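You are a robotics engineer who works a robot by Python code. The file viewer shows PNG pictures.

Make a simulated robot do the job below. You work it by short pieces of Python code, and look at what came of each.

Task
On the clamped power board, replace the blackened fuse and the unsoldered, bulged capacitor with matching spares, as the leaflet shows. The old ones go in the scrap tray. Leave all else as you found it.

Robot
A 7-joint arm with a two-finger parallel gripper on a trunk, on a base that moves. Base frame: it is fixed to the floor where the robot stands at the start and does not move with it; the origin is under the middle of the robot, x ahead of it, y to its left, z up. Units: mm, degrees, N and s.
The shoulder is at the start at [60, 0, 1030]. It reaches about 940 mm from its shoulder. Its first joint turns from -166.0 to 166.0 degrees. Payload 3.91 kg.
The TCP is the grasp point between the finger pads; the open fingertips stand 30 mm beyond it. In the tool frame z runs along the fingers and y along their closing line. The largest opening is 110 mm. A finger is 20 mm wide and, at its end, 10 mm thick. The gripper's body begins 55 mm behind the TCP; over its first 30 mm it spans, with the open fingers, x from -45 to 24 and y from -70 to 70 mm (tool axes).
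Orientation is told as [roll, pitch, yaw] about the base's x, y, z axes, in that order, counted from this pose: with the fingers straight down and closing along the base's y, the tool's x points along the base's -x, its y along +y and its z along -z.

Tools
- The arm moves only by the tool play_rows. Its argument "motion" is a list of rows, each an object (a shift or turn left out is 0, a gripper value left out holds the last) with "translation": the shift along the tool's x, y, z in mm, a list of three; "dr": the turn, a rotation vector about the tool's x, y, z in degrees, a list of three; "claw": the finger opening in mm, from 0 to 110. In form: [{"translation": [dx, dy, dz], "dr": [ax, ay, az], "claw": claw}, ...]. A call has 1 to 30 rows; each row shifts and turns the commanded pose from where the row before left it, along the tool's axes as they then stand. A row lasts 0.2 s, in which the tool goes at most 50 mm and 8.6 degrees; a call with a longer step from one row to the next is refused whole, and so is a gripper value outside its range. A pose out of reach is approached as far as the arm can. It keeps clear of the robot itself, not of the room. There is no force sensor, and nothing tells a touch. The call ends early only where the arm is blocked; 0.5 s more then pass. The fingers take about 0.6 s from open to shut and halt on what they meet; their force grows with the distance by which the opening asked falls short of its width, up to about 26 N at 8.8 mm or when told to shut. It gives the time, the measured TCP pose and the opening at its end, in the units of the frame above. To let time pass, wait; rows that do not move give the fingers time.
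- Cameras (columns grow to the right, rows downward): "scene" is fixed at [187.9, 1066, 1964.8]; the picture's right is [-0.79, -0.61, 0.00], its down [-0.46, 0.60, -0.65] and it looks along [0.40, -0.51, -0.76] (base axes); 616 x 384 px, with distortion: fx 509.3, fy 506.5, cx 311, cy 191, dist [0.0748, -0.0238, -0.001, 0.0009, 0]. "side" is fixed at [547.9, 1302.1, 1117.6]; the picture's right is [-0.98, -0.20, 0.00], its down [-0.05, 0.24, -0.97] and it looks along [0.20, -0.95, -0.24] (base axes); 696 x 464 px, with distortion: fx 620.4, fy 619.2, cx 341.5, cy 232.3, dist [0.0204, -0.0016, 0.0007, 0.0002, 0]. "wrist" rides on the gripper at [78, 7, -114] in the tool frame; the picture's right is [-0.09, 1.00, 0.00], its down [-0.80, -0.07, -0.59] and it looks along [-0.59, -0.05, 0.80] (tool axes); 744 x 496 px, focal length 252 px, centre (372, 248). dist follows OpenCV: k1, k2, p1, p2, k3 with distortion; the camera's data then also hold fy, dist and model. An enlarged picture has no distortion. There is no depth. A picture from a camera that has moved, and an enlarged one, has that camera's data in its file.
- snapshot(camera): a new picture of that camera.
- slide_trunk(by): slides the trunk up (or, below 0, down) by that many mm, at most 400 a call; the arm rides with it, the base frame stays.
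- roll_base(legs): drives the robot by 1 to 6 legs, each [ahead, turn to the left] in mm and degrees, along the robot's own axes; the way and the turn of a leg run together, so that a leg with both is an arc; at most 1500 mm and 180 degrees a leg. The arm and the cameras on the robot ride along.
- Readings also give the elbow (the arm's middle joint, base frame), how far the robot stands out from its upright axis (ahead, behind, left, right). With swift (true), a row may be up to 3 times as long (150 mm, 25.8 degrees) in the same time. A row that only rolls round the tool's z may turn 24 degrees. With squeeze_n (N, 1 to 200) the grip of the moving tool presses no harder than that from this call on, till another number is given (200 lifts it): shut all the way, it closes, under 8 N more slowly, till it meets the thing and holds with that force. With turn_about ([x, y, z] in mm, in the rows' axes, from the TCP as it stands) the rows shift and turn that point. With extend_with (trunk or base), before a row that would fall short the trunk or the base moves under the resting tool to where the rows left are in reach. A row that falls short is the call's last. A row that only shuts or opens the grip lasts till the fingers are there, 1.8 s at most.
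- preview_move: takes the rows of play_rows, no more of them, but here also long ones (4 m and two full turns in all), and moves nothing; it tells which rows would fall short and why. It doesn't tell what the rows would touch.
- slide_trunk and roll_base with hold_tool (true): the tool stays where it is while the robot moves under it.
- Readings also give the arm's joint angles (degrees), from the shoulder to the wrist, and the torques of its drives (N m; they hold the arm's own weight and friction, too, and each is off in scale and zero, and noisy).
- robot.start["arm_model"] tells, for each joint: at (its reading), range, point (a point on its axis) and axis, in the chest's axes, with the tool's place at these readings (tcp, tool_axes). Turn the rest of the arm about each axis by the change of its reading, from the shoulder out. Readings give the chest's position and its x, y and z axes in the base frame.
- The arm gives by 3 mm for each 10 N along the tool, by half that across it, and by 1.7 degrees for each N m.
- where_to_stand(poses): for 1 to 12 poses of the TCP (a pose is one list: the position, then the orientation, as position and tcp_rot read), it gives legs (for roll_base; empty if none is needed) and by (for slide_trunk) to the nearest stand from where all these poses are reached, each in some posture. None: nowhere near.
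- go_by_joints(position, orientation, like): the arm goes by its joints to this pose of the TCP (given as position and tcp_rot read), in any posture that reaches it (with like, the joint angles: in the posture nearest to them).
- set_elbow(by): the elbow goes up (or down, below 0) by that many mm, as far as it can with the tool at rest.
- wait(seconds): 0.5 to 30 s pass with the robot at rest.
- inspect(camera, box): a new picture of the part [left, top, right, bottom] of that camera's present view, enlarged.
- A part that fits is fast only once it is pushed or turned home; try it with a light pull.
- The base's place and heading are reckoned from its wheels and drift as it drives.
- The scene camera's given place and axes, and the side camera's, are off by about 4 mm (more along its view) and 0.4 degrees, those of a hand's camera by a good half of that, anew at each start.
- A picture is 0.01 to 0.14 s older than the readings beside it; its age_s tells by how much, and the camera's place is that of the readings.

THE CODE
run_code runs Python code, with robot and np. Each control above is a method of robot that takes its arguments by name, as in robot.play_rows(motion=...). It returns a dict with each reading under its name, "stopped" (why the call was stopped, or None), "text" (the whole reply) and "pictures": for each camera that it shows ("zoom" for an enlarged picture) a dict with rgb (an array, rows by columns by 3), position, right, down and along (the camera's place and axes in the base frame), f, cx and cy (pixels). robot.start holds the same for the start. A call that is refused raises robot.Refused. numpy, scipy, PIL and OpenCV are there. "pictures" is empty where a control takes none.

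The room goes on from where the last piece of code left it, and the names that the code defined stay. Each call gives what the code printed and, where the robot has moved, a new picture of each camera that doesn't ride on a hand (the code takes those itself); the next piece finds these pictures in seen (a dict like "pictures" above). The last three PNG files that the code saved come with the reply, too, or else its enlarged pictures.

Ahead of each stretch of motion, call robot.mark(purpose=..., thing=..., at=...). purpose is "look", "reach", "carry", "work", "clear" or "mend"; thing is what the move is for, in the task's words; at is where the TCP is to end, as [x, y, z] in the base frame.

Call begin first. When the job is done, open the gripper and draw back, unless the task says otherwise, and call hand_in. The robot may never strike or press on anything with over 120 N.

Request:
begin()

```text
The code runs in /workdir/runs/start0.
time: 0.0
position: [362.2, -100.8, 1052.1]
tcp_rot: [0.0, 0.1, 0.0]
width: 110.1
joint angles: [19.6, -5.2, 1.1, 127.6, 0.1, 57.7, -18.5]
joint torques: [0.25, -7.69, -0.45, -7.41, -0.04, 0.04, 0.03]
elbow: [63.9, 0.6, 1410.4]
trunk travel left (down, up): [-475.0, 135.0]
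robot x, y, heading: [1.5, -1.3, -0.2]
stands out: [416.0, 250.0, 258.0, 258.0]
chest position: [-0.2, -0.1, 1030.4]
chest axes: [[1.0, 0.0, 0.0], [0.0, 1.0, -0.0001], [0.0, 0.0001, 1.0]]
at 0 s; pictures: scene, side
```

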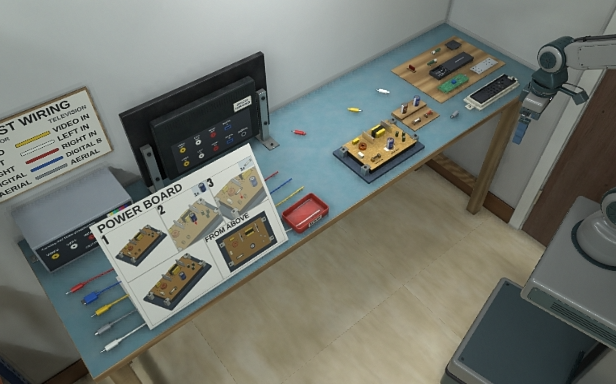

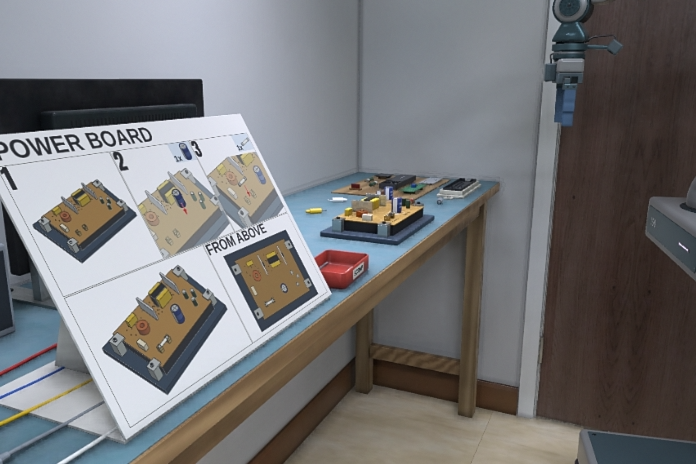

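```python
from PIL import Image
import cv2, json
print({k:v for k,v in robot.start.items() if k not in('pictures','text')})
def save(p,name):
    Image.fromarray(np.asarray(p['rgb']).astype(np.uint8)).save(name)
def zoom(cam,box,name):
    r=robot.inspect(camera=cam,box=box)
    p=r['pictures']['zoom']; save(p,name); 
    print(name,p['rgb'].shape,{k:v for k,v in p.items() if k!='rgb'})
    return p
z1=zoom('side',[0,110,340,440],'a.png')
z2=zoom('side',[100,130,280,270],'b.png')
z3=zoom('side',[200,220,330,340],'c.png')
```

```text
{'stopped': None, 'time': 0.0, 'position': [362.2, -100.8, 1052.1], 'tcp_rot': [0.0, 0.1, 0.0], 'width': 110.1, 'joint angles': [19.6, -5.2, 1.1, 127.6, 0.1, 57.7, -18.5], 'joint torques': [0.25, -7.69, -0.45, -7.41, -0.04, 0.04, 0.03], 'elbow': [63.9, 0.6, 1410.4], 'trunk travel left (down, up)': [-475.0, 135.0], 'robot x, y, heading': [1.5, -1.3, -0.2], 'stands out': [416.0, 250.0, 258.0, 258.0], 'chest position': [-0.2, -0.1, 1030.4], 'chest axes': [[1.0, 0.0, 0.0], [0.0, 1.0, -0.0001], [0.0, 0.0001, 1.0]], 'arm_model': {'at': [19.57, -5.24, 1.12, 127.56, 0.11, 57.68, -18.52], 'range': [[-164.0, 164.0], [-84.0, 118.0], [-147.0, 147.0], [2.0, 147.0], [-164.0, 164.0], [-115.0, 115.0], [-172.0, 172.0]], 'point': [[60.0, 0.0, -159.9], [60.0, -0.1, 0.1], [50.2, 3.4, 113.6], [63.0, -0.4, 381.9], [171.9, -36.8, 354.0], [362.6, -100.6, 226.7], [362.6, -100.6, 156.7]], 'axis': [[0.0, 0.0001, -1.0], [0.3349, 0.9422, 0.0001], [-0.0861, 0.0306, 0.9958], [0.3165, 0.9486, -0.0017], [0.8013, -0.2684, -0.5347], [0.3176, 0.9482, 0.0], [-0.0001, 0.0, -1.0]], 'slides': [False, False, False, False, False, False, False], 'tcp': [362.6, -100.6, 21.7], 'tool_axes': [[-1.0, -0.0001, 0.0001], [-0.0001, 1.0, 0.0], [-0.0001, 0.0, -1.0]]}}
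a.png (460, 696, 3) {'position': array([ 547.9, 1302.1, 1117.6]), 'right': array([-0.9789, -0.2045,  0.    ]), 'down': array([-0.0492,  0.2354, -0.9706]), 'along': array([ 0.1985, -0.9501, -0.2405]), 'f': 864.6, 'cx': 495.3, 'cy': 170.5, 'age_s': 0.109}
b.png (460, 696, 3) {'position': array([ 547.9, 1302.1, 1117.6]), 'right': array([-0.9789, -0.2045,  0.    ]), 'down': array([-0.0492,  0.2354, -0.9706]), 'along': array([ 0.1985, -0.9501, -0.2405]), 'f': 2033.6, 'cx': 843.3, 'cy': 335.8, 'age_s': 0.109}
c.png (460, 696, 3) {'position': array([ 547.9, 1302.1, 1117.6]), 'right': array([-0.9789, -0.2045,  0.    ]), 'down': array([-0.0492,  0.2354, -0.9706]), 'along': array([ 0.1985, -0.9501, -0.2405]), 'f': 2374.7, 'cx': 640.5, 'cy': 47.0, 'age_s': 0.109}
at 0 s; pictures: a.png, b.png, c.png
```

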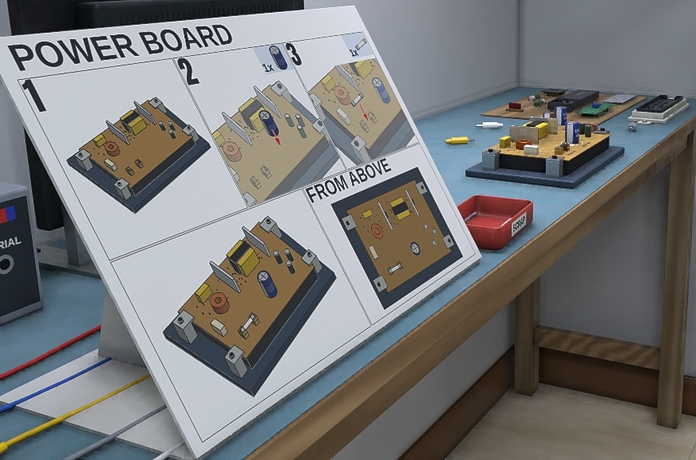

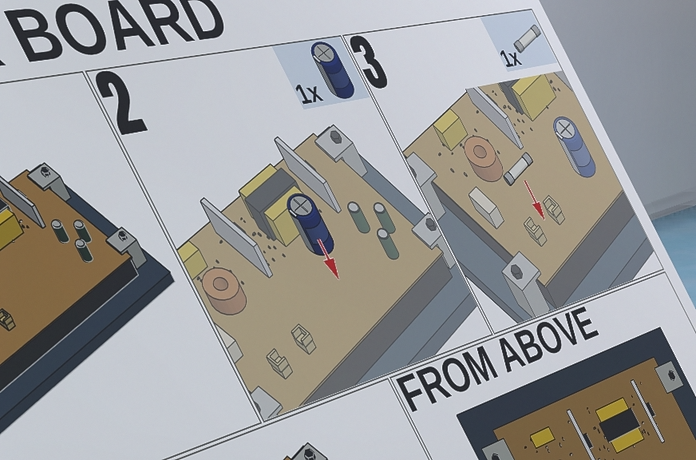

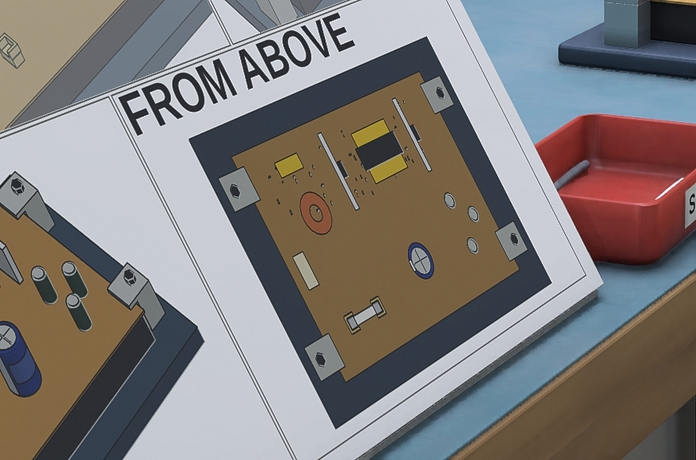

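```python
z1=zoom('scene',[325,85,445,190],'a.png')
z2=zoom('side',[315,170,445,255],'b.png')
z3=zoom('scene',[380,80,480,145],'c.png')
```

```text
a.png (385, 616, 3) {'position': array([ 187.9, 1066. , 1964.8]), 'right': array([-0.7916, -0.6111,  0.    ]), 'down': array([-0.4648,  0.6021, -0.6492]), 'along': array([ 0.3967, -0.5139, -0.7607]), 'f': 1863.4, 'cx': 38.7, 'cy': 388.4, 'age_s': 0.13}
b.png (460, 696, 3) {'position': array([ 547.9, 1302.1, 1117.6]), 'right': array([-0.9789, -0.2045,  0.    ]), 'down': array([-0.0492,  0.2354, -0.9706]), 'along': array([ 0.1985, -0.9501, -0.2405]), 'f': 3324.2, 'cx': 141.9, 'cy': 335.9, 'age_s': 0.109}
c.png (385, 616, 3) {'position': array([ 187.9, 1066. , 1964.8]), 'right': array([-0.7916, -0.6111,  0.    ]), 'down': array([-0.4648,  0.6021, -0.6492]), 'along': array([ 0.3967, -0.5139, -0.7607]), 'f': 3009.9, 'cx': -389.4, 'cy': 655.5, 'age_s': 0.13}
at 0 s; pictures: a.png, b.png, c.png
```

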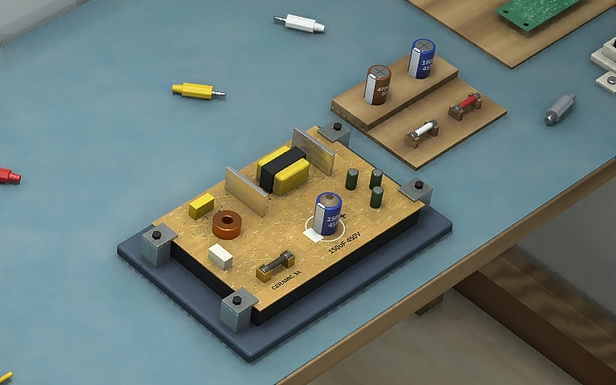

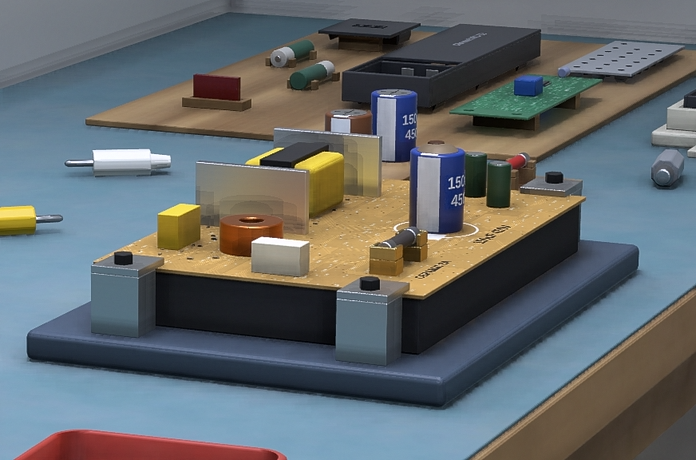

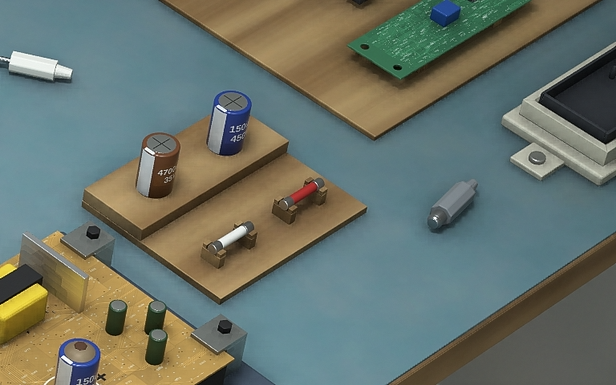

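```python
def zoom2(cam,box,name,scale=2):
    r=robot.inspect(camera=cam,box=box)
    p=r['pictures']['zoom']
    im=Image.fromarray(np.asarray(p['rgb']).astype(np.uint8))
    im=im.resize((im.width*scale,im.height*scale),Image.BICUBIC); im.save(name)
    q=dict(p); q['rgb']=np.asarray(im); q['f']=p['f']*scale; q['cx']=(p['cx']+0.5)*scale-0.5; q['cy']=(p['cy']+0.5)*scale-0.5
    print(name,q['rgb'].shape,q['f'],q['cx'],q['cy'])
    return q
sA=zoom2('scene',[335,120,435,182],'a.png')
sB=zoom2('side',[330,175,440,248],'b.png')
sC=zoom2('scene',[370,85,470,147],'c.png')
```

```text
a.png (770, 1232, 3) 6299.4 -294.7 881.7
b.png (920, 1392, 3) 7799.2 149.9 721.9
c.png (770, 1232, 3) 6307.6 -723.7 1313.5
at 0 s; pictures: a.png, b.png, c.png
```

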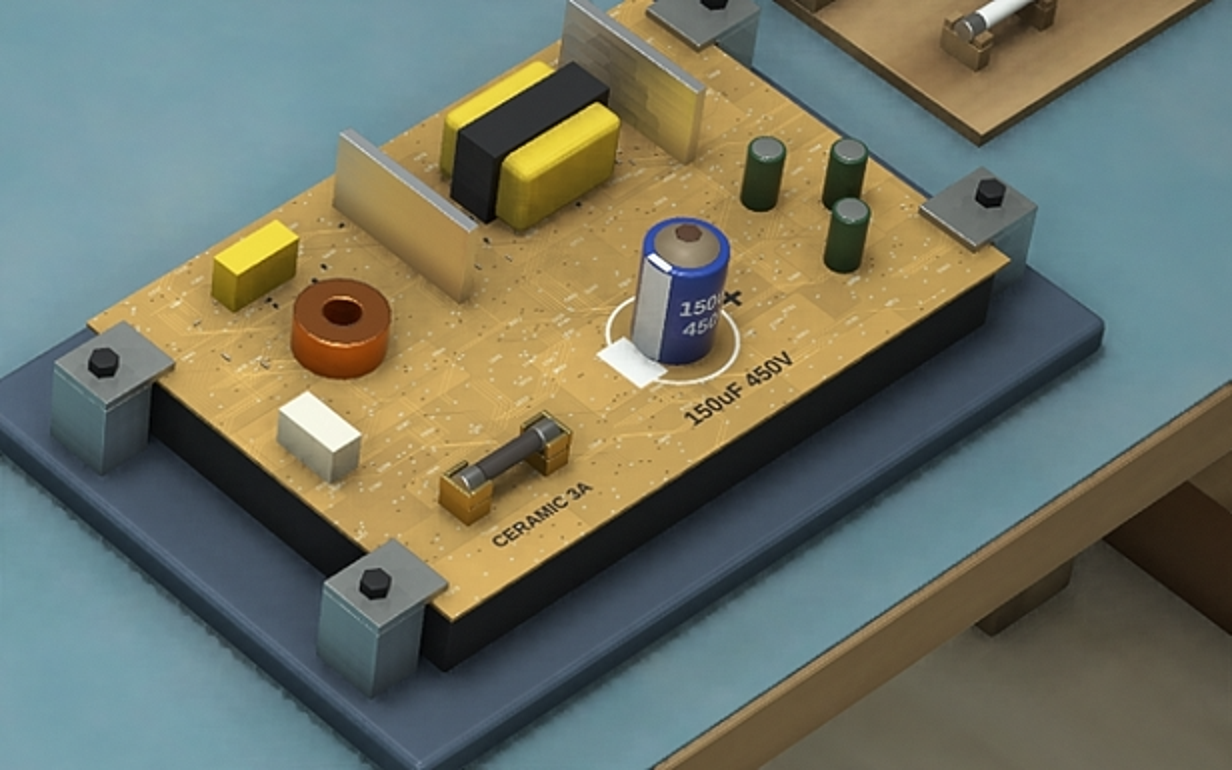

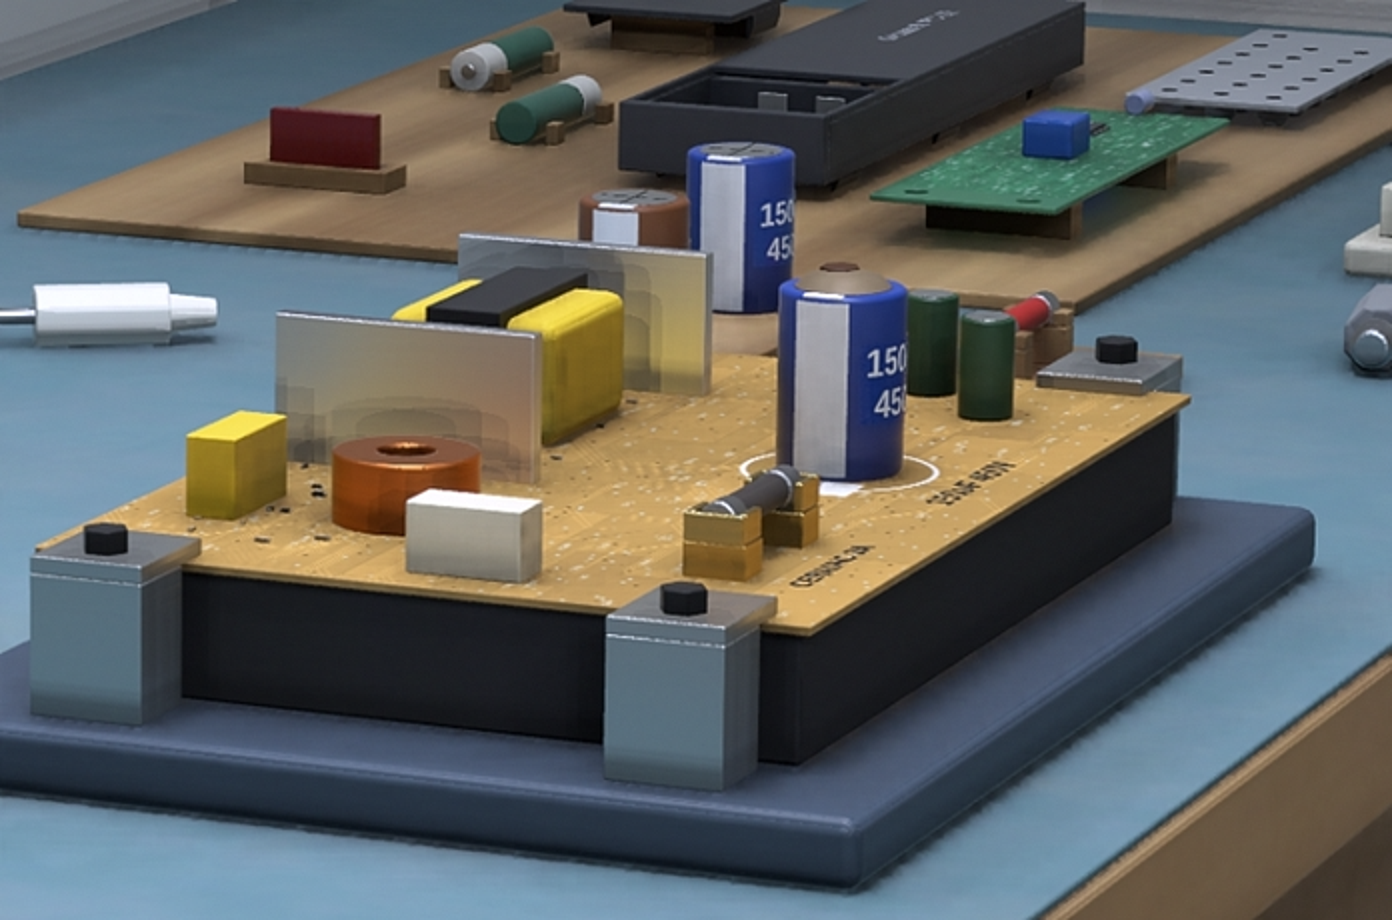

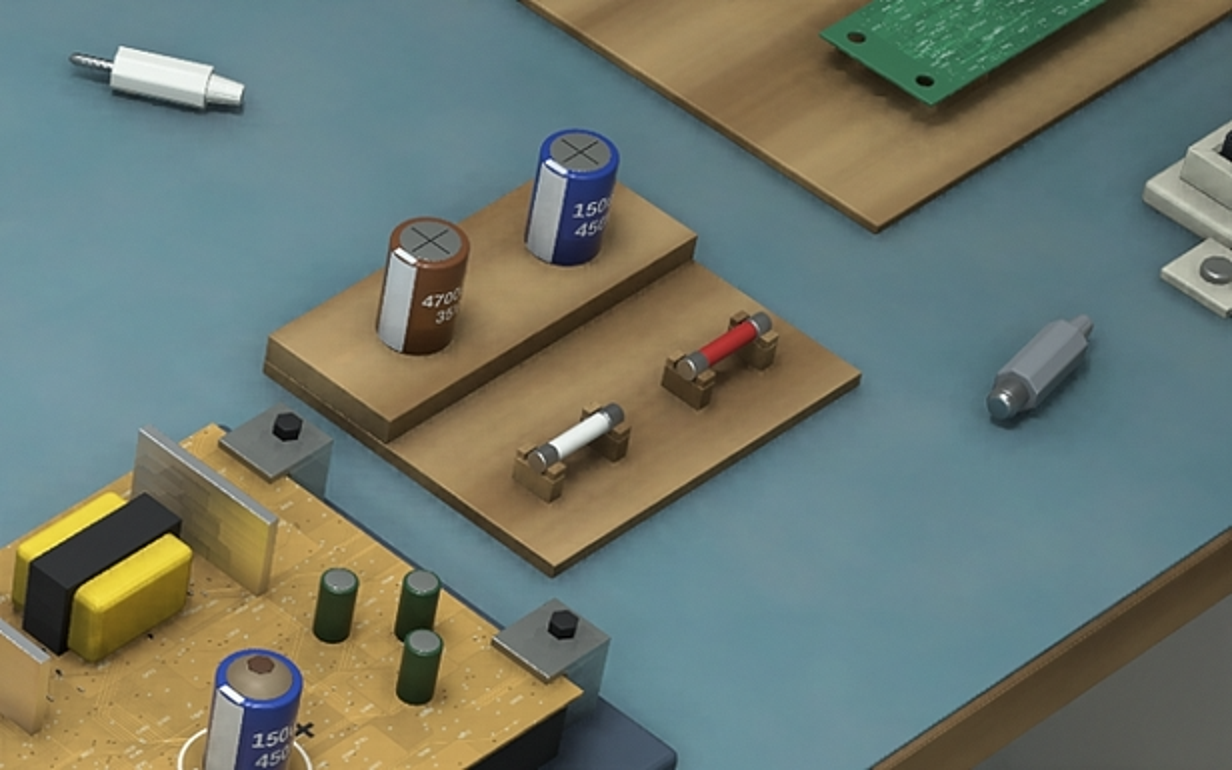

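```python
np.set_printoptions(precision=2,suppress=True,linewidth=150)
def ray(p,uv):
    d=np.array(p['right'])*(uv[0]-p['cx'])/p['f']+np.array(p['down'])*(uv[1]-p['cy'])/p['f']+np.array(p['along'])
    return np.array(p['position'],float),d/np.linalg.norm(d)
def tri(*obs):
    A=np.zeros((3,3));b=np.zeros(3);rs=[]
    for p,uv in obs:
        o,d=ray(p,uv);M=np.eye(3)-np.outer(d,d);A+=M;b+=M@o;rs.append((o,M))
    x=np.linalg.solve(A,b)
    return x,[round(float(np.linalg.norm(M@(x-o))),2) for o,M in rs]
def onz(p,uv,z):
    o,d=ray(p,uv);return o+d*(z-o[2])/d[2]
def proj(p,X):
    v=np.array(X)-np.array(p['position']);z=v@np.array(p['along'])
    return np.array([p['cx']+p['f']*(v@np.array(p['right']))/z,p['cy']+p['f']*(v@np.array(p['down']))/z])
pts={'bolt1':((sA,(375,579)),(sB,(684,589))),'bolt2':((sA,(104,358)),(sB,(107,529))),'bolt3':((sA,(990,188)),(sB,(1117,342))),
'oldcap':((sA,(688,232)),(sB,(840,266))),'cornerF':((sA,(451,620)),(sB,(808,630))),'cornerR':((sA,(1009,260)),(sB,(1190,397))),
'newcap':((sC,(579,151)),(sB,(741,150))),'brown':((sC,(430,241)),(sB,(635,197))),
'fuseFar':((sA,(547,430)),(sB,(785,479))),'redFar':((sC,(762,323)),(sB,(1046,303))),'ring':((sA,(672,340)),(sB,(839,470))),
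'hs1a':((sA,(346,130)),(sB,(279,311))),'hs1b':((sA,(474,225)),(sB,(540,332))),'baseF':((sA,(425,762)),(sB,(857,822))),'baseR':((sA,(1101,320)),(sB,(1313,511))),
'mat':((sC,(877,227)),(sB,(1075,305)))}
P={}
for k,v in pts.items():
    P[k],e=tri(*v);print(k,P[k],e)
sT=zoom2('scene',[260,180,350,240],'a.png')
sU=zoom2('side',[290,230,400,303],'b.png')
w=robot.snapshot(camera='wrist')['pictures']['wrist'];save(w,'c.png');print({k:v for k,v in w.items() if k!='rgb'})
```

```text
bolt1 [704.86 132.92 845.95] [3.05, 3.05]
bolt2 [800.83 111.73 846.55] [2.98, 2.98]
bolt3 [656.32 -79.49 845.9 ] [3.13, 3.13]
oldcap [696.03   9.91 874.57] [3.13, 3.13]
cornerF [686.   127.06 838.91] [3.23, 3.23]
cornerR [641.89 -66.18 839.04] [3.29, 3.29]
newcap [ 745.74 -240.84  850.54] [3.21, 3.21]
brown [ 758.65 -182.73  850.54] [3.31, 3.31]
fuseFar [697.48  67.93 849.99] [3.1, 3.1]
redFar [ 683.38 -241.44  821.42] [3.57, 3.57]
ring [694.81  12.27 839.78] [3.52, 3.52]
hs1a [789.72  22.51 865.43] [3.37, 3.37]
hs1b [743.83  32.32 865.74] [2.83, 2.83]
baseF [675.31 150.52 814.79] [2.95, 2.95]
baseR [620.82 -84.95 815.35] [2.98, 2.98]
mat [ 683.83 -313.86  807.41] [3.54, 3.54]
a.png (770, 1232, 3) 6500.8 693.1 141.7
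b.png (920, 1392, 3) 7807.8 652.3 29.1
{'position': array([ 285.2,  -94.3, 1165.4]), 'right': array([0.09, 1.  , 0.  ]), 'down': array([ 0.8 , -0.07,  0.59]), 'along': array([ 0.59, -0.05, -0.8 ]), 'f': 251.7, 'cx': 372.0, 'cy': 248.0, 'age_s': 0.118}
at 0 s; pictures: a.png, b.png, c.png
```

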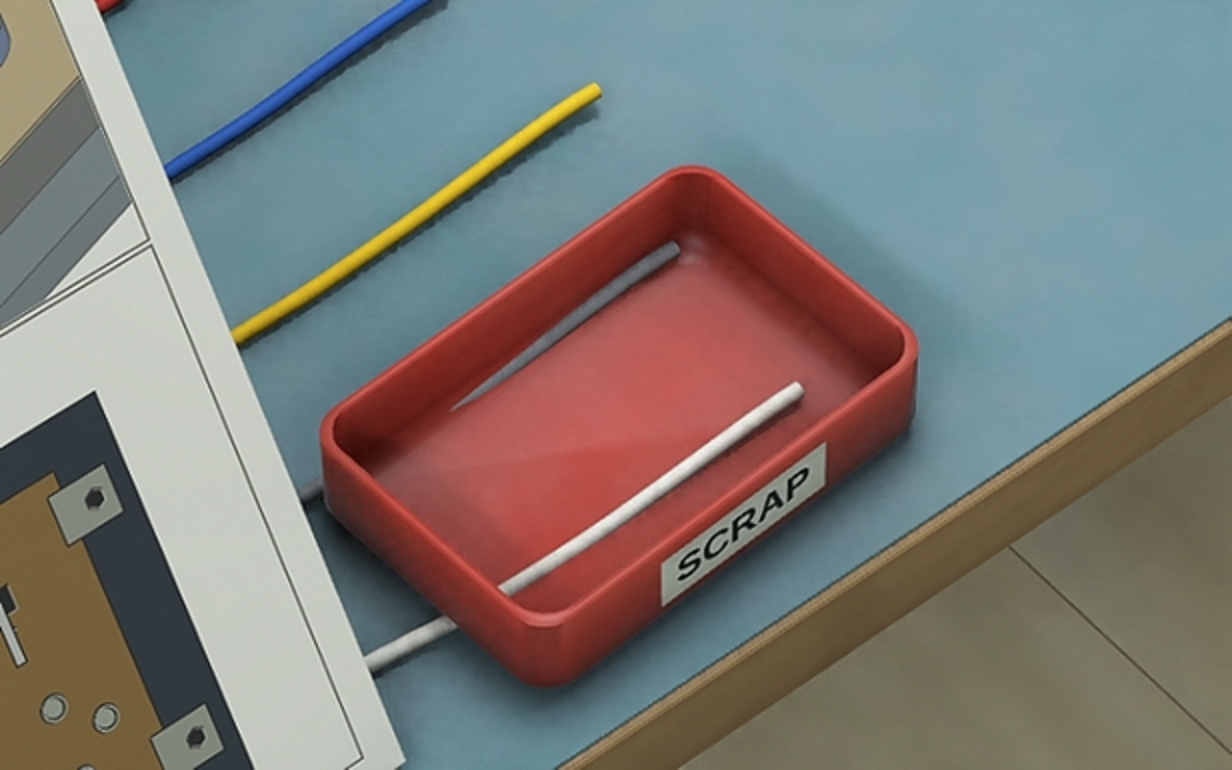

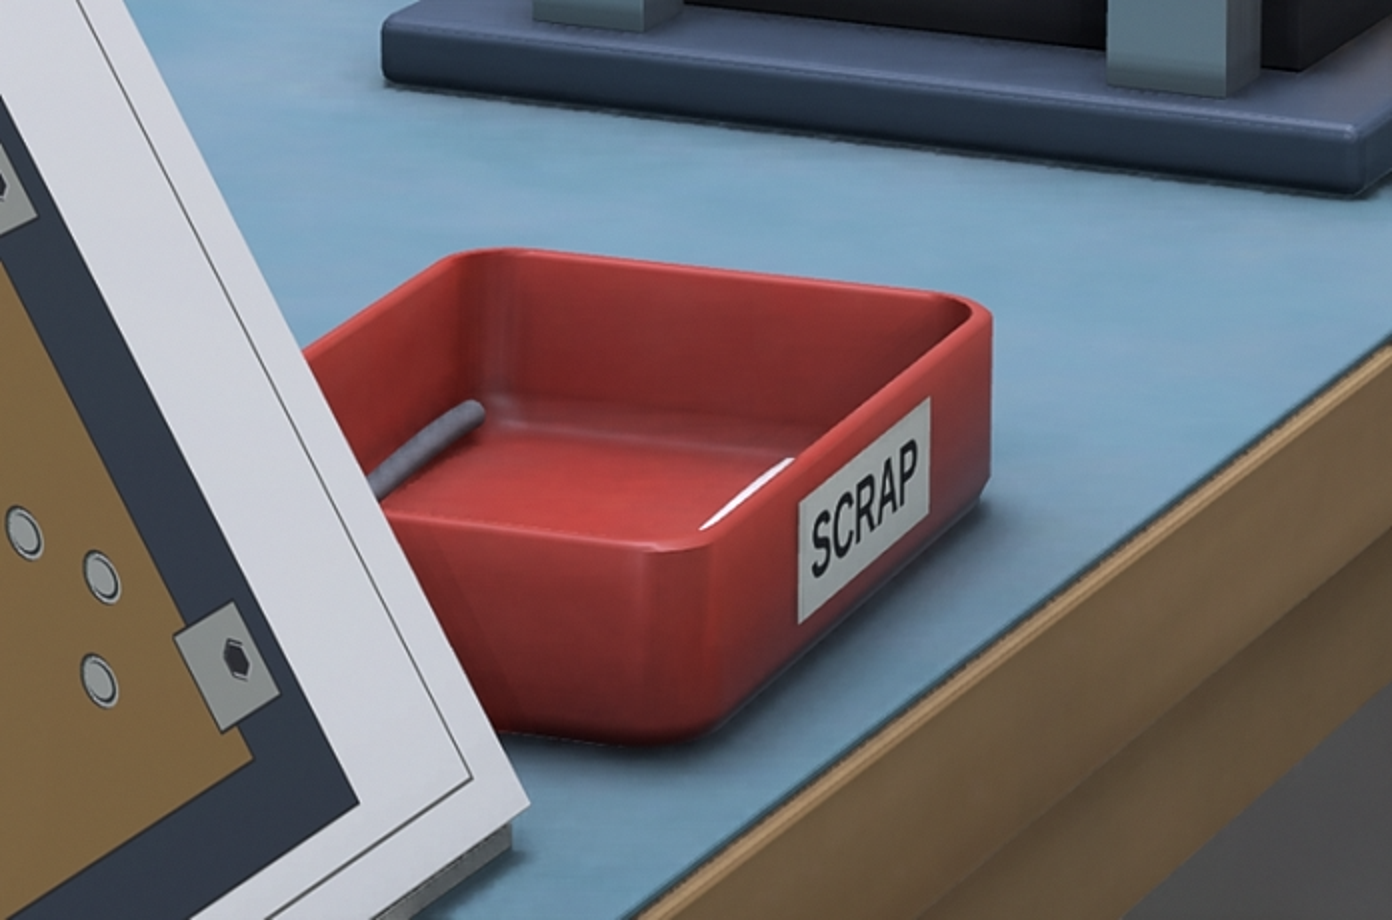

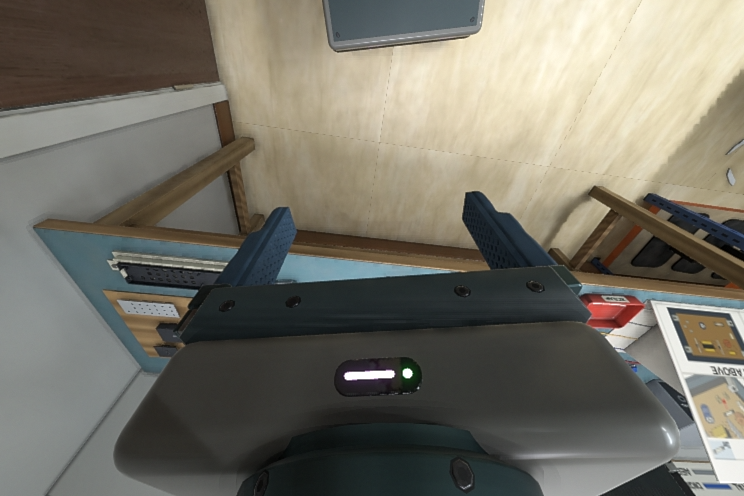

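```python
np.set_printoptions(precision=4,suppress=True,linewidth=150)
print({k:v for k,v in w.items() if k!='rgb'})
g1=zoom2('side',[510,55,626,132],'a.png')
g2=zoom2('scene',[470,85,573,149],'b.png')
g3=zoom2('wrist',[190,170,590,330],'c.png')
print('tray',tri((sT,(545,620)),(sU,(680,548))),tri((sT,(912,340)),(sU,(985,308))),tri((sT,(693,168)),(sU,(480,250))))
for uv in [(545,620),(912,340),(693,168),(325,430)]: print(onz(sT,uv,835))
print('edge',onz(sT,(1230,318),803),onz(sT,(560,768),803),onz(sA,(1230,385),803),onz(sC,(1230,528),803))
```

```text
{'position': array([ 285.2,  -94.3, 1165.4]), 'right': array([0.0887, 0.996 , 0.0015]), 'down': array([ 0.8012, -0.0723,  0.5941]), 'along': array([ 0.5919, -0.0515, -0.8044]), 'f': 251.7, 'cx': 372.0, 'cy': 248.0, 'age_s': 0.118}
a.png (920, 1392, 3) 7403.0 -1994.9 2114.7
b.png (770, 1232, 3) 6117.8 -1871.3 1266.3
c.png (992, 1488, 3) 936.4 677.5 489.1
tray (array([724.7867, 426.4206, 830.9083]), [2.88, 2.88]) (array([706.8967, 316.039 , 831.3352]), [2.0, 2.0]) (array([776.977 , 306.7277, 832.4002]), [2.99, 2.99])
[719.6851 429.2067 835.    ]
[703.0265 318.915  835.    ]
[772.2908 308.9955 835.    ]
[790.2431 418.3145 835.    ]
edge [663.6575 247.9221 803.    ] [707.4182 440.2817 803.    ] [583.7586 -95.4291 803.    ] [ 545.7336 -263.798   803.    ]
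at 0 s; pictures: a.png, b.png, c.png
```

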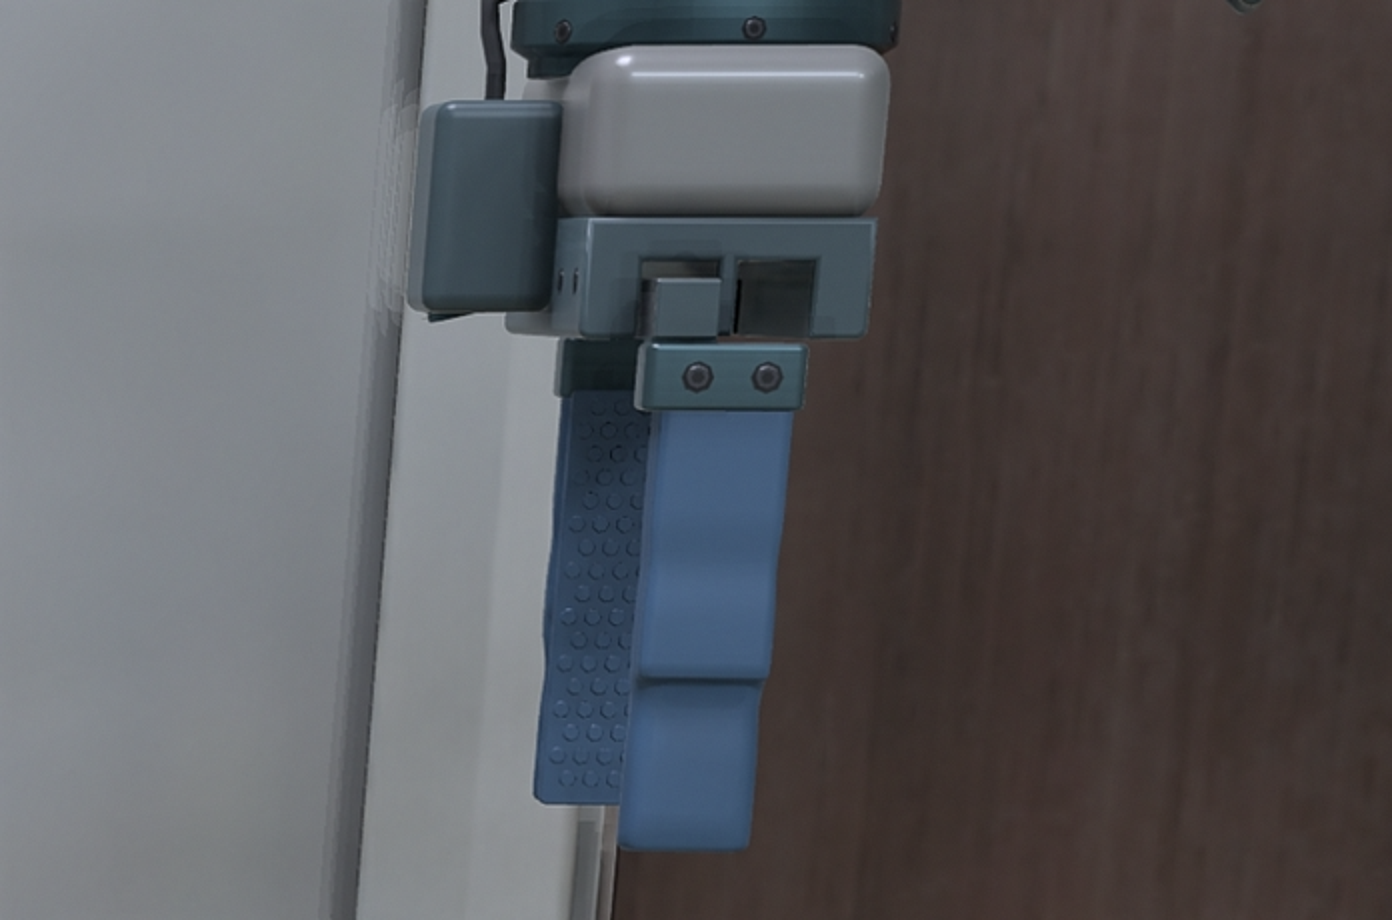

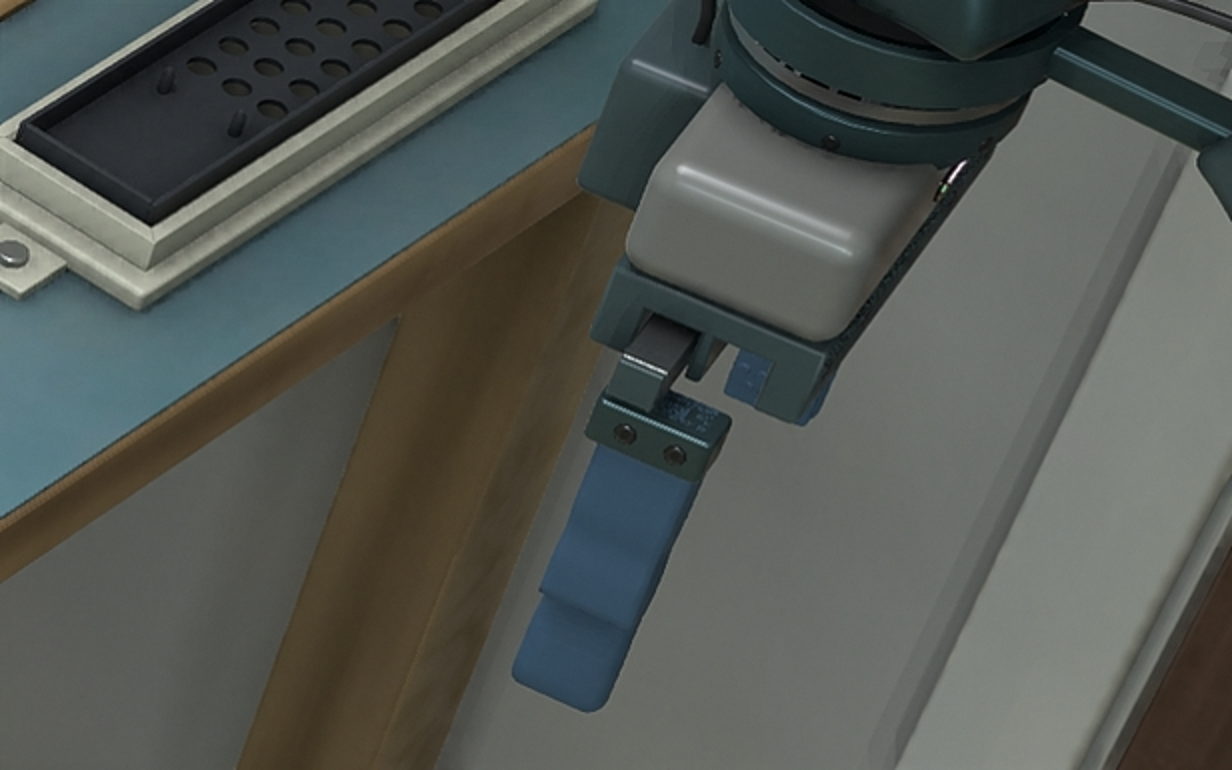

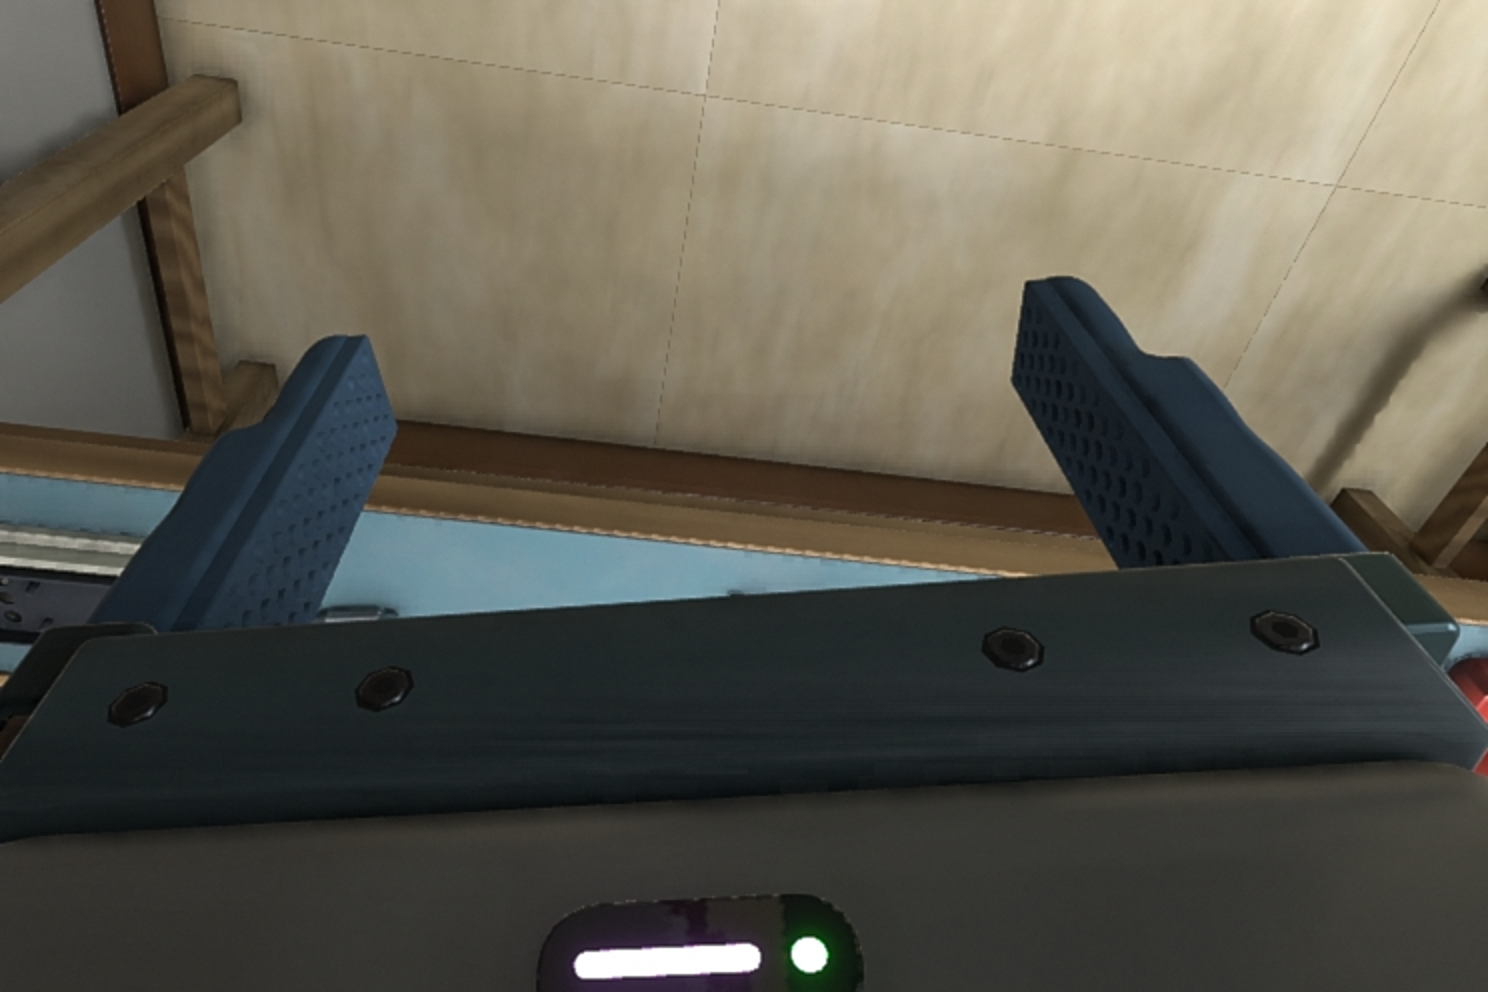

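```python
poses=[[700,82,875,0,0,77.1],[696,10,880,0,0,77.1],[746,-241,860,0,0,77.1],[746,369,850,0,0,77.1],[696,-185,845,0,0,77.1],[746,369,950,0,0,77.1]]
r=robot.where_to_stand(poses=poses);print(r['text'])
l1=zoom2('side',[130,165,230,260],'a.png')
l2=zoom2('side',[100,260,230,395],'b.png')
l3=zoom2('scene',[205,205,290,280],'c.png')
```

```text
legs: [[0.0, 18.4], [237.2, 0.0], [0.0, -18.4]]
by: 0.0
a.png (920, 1392, 3) 5994.6 2253.9 651.9
b.png (920, 1392, 3) 4227.0 1895.5 -188.1
c.png (770, 1232, 3) 5210.4 1264.3 -143.5
at 0 s; pictures: scene, side, a.png, b.png, c.png
```

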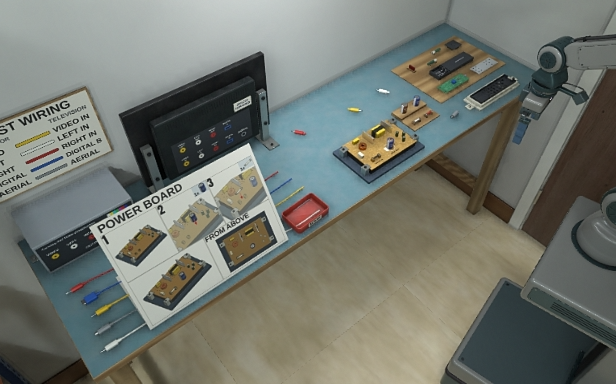

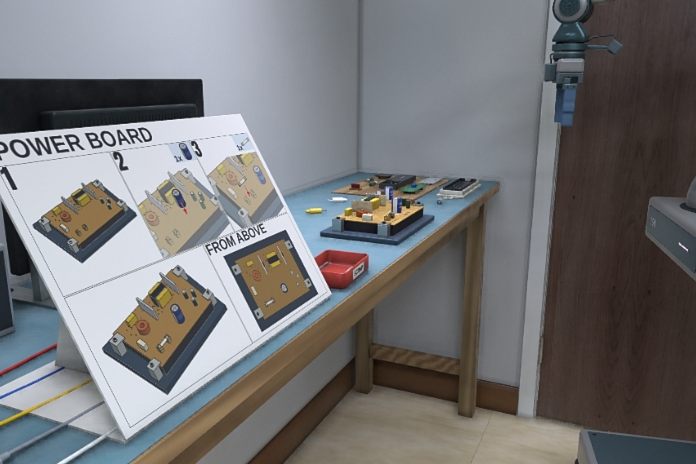

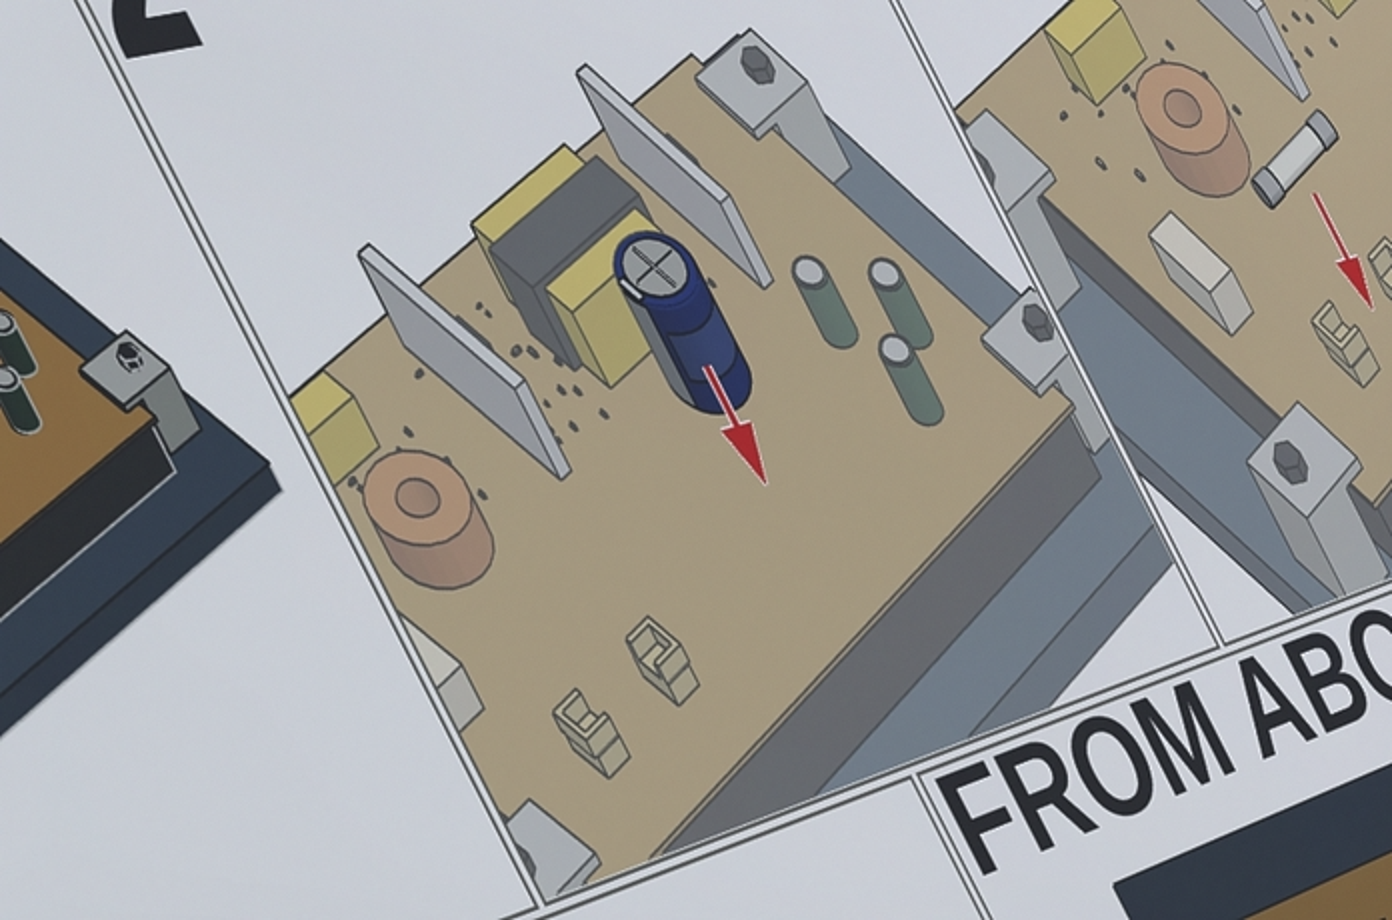

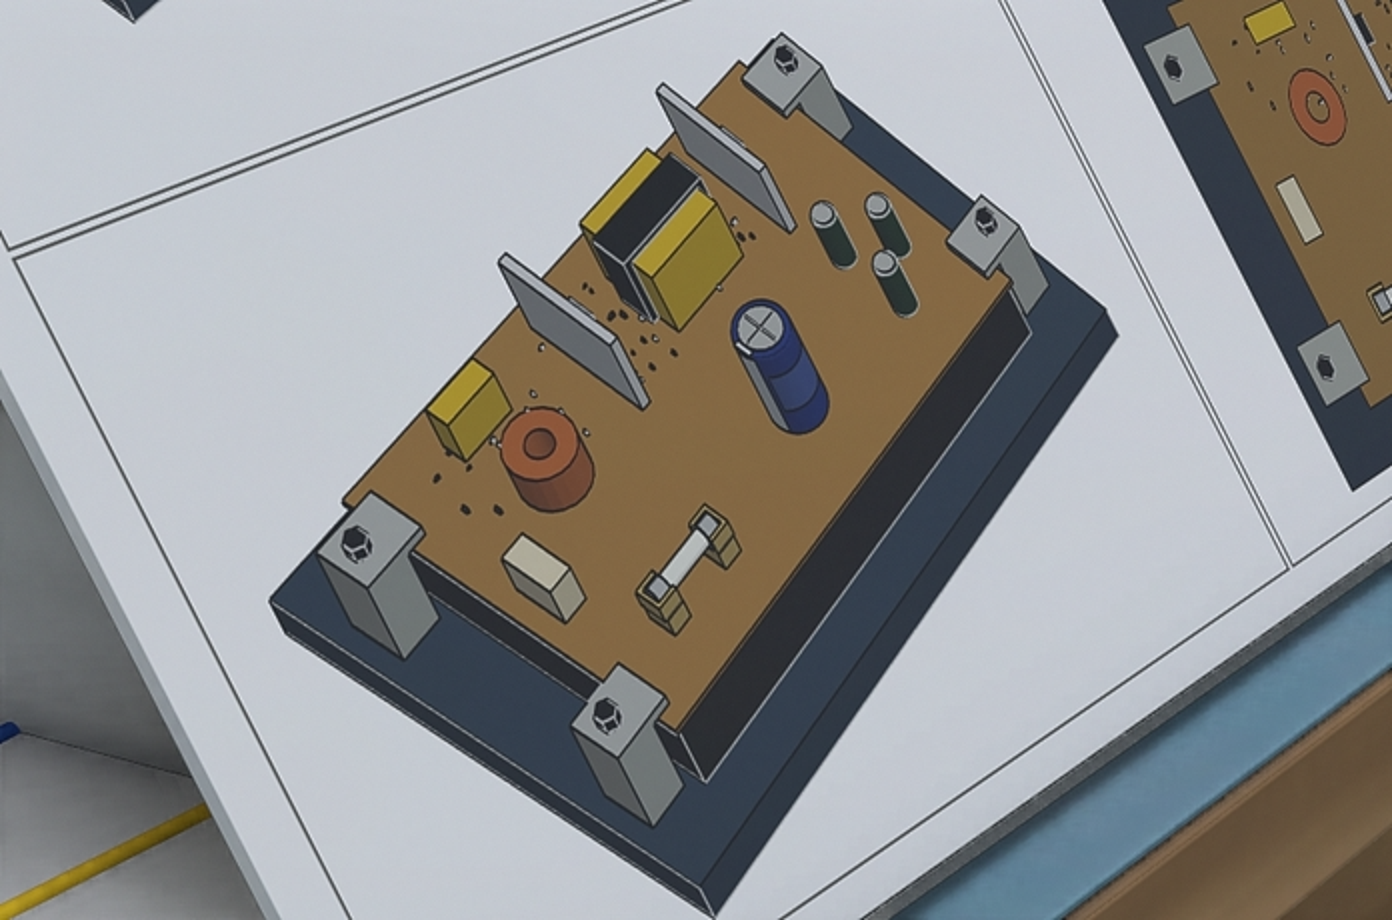

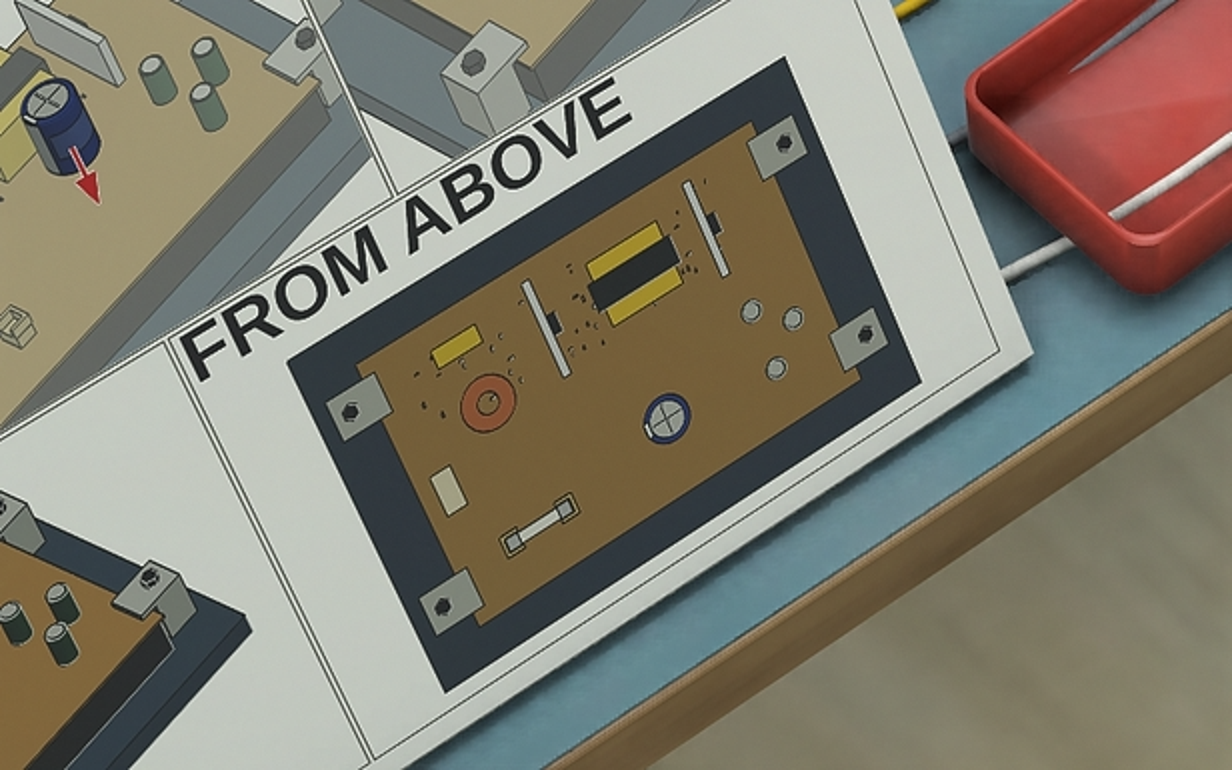

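```python
from scipy.spatial.transform import Rotation as Rot
R0=np.diag([-1.,1.,-1.])
def Rof(rpy): return Rot.from_euler('xyz',rpy,degrees=True).as_matrix()@R0
def rpyof(R): return Rot.from_matrix(R@R0.T).as_euler('xyz',degrees=True)
LOG=[]
def show(r):
    print({k:r.get(k) for k in ['time','position','tcp_rot','width','stopped','joint angles','joint torques','chest position','robot x, y, heading']})
    LOG.append({k:v for k,v in r.items() if k not in('pictures',)})
robot.mark(purpose='reach',thing='blackened fuse',at=[572,-101,1052])
r=robot.roll_base(legs=[[210,0]]);show(r);print(r['text'])
w0=robot.snapshot(camera='wrist')['pictures']['wrist'];save(w0,'a.png')
```

```text
{'time': 1.9, 'position': [568.3, -102.7, 1050.4], 'tcp_rot': [0.0, 0.1, 0.0], 'width': 110.1, 'stopped': None, 'joint angles': [19.6, -5.2, 1.1, 127.6, 0.1, 57.7, -18.5], 'joint torques': [0.28, -7.49, -0.48, -7.43, -0.06, 0.05, 0.04], 'chest position': [206.2, -2.1, 1029.2], 'robot x, y, heading': [201.7, -3.0, 0.1]}
time: 1.9
position: [568.3, -102.7, 1050.4]
tcp_rot: [0.0, 0.1, 0.0]
width: 110.1
joint angles: [19.6, -5.2, 1.1, 127.6, 0.1, 57.7, -18.5]
joint torques: [0.28, -7.49, -0.48, -7.43, -0.06, 0.05, 0.04]
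elbow: [266.1, -3.0, 1409.6]
trunk travel left (down, up): [-475.0, 135.0]
robot x, y, heading: [201.7, -3.0, 0.1]
stands out: [416.0, 250.0, 258.0, 258.0]
chest position: [206.2, -2.1, 1029.2]
chest axes: [[1.0, 0.0006, -0.0003], [-0.0006, 1.0, 0.0], [0.0003, 0.0, 1.0]]
at 2 s; pictures: scene, side, a.png
```

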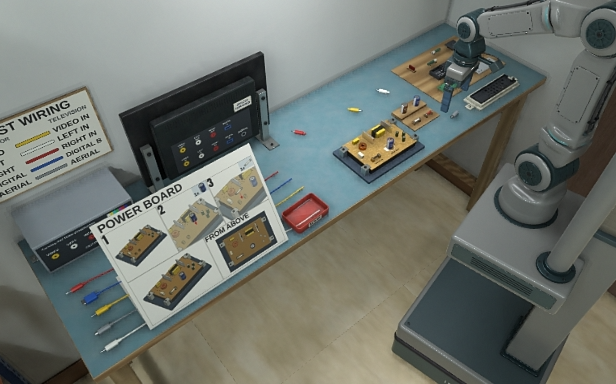

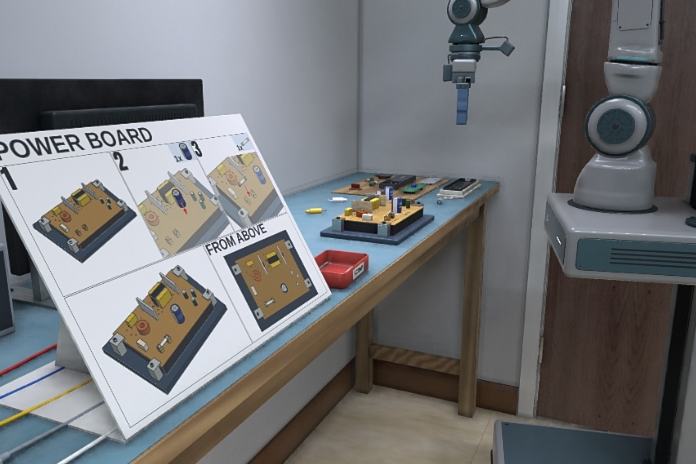

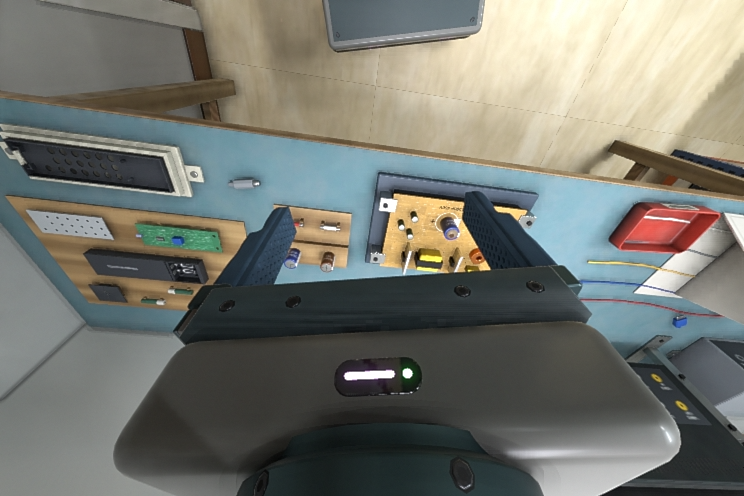

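```python
w0a=zoom2('wrist',[262,195,386,278],'a.png')
w0b=zoom2('wrist',[370,170,550,290],'b.png')
```

```text
a.png (992, 1488, 3) 3008.8 1318.1 633.9
b.png (992, 1488, 3) 2081.0 17.1 645.3
at 2 s; pictures: a.png, b.png
```

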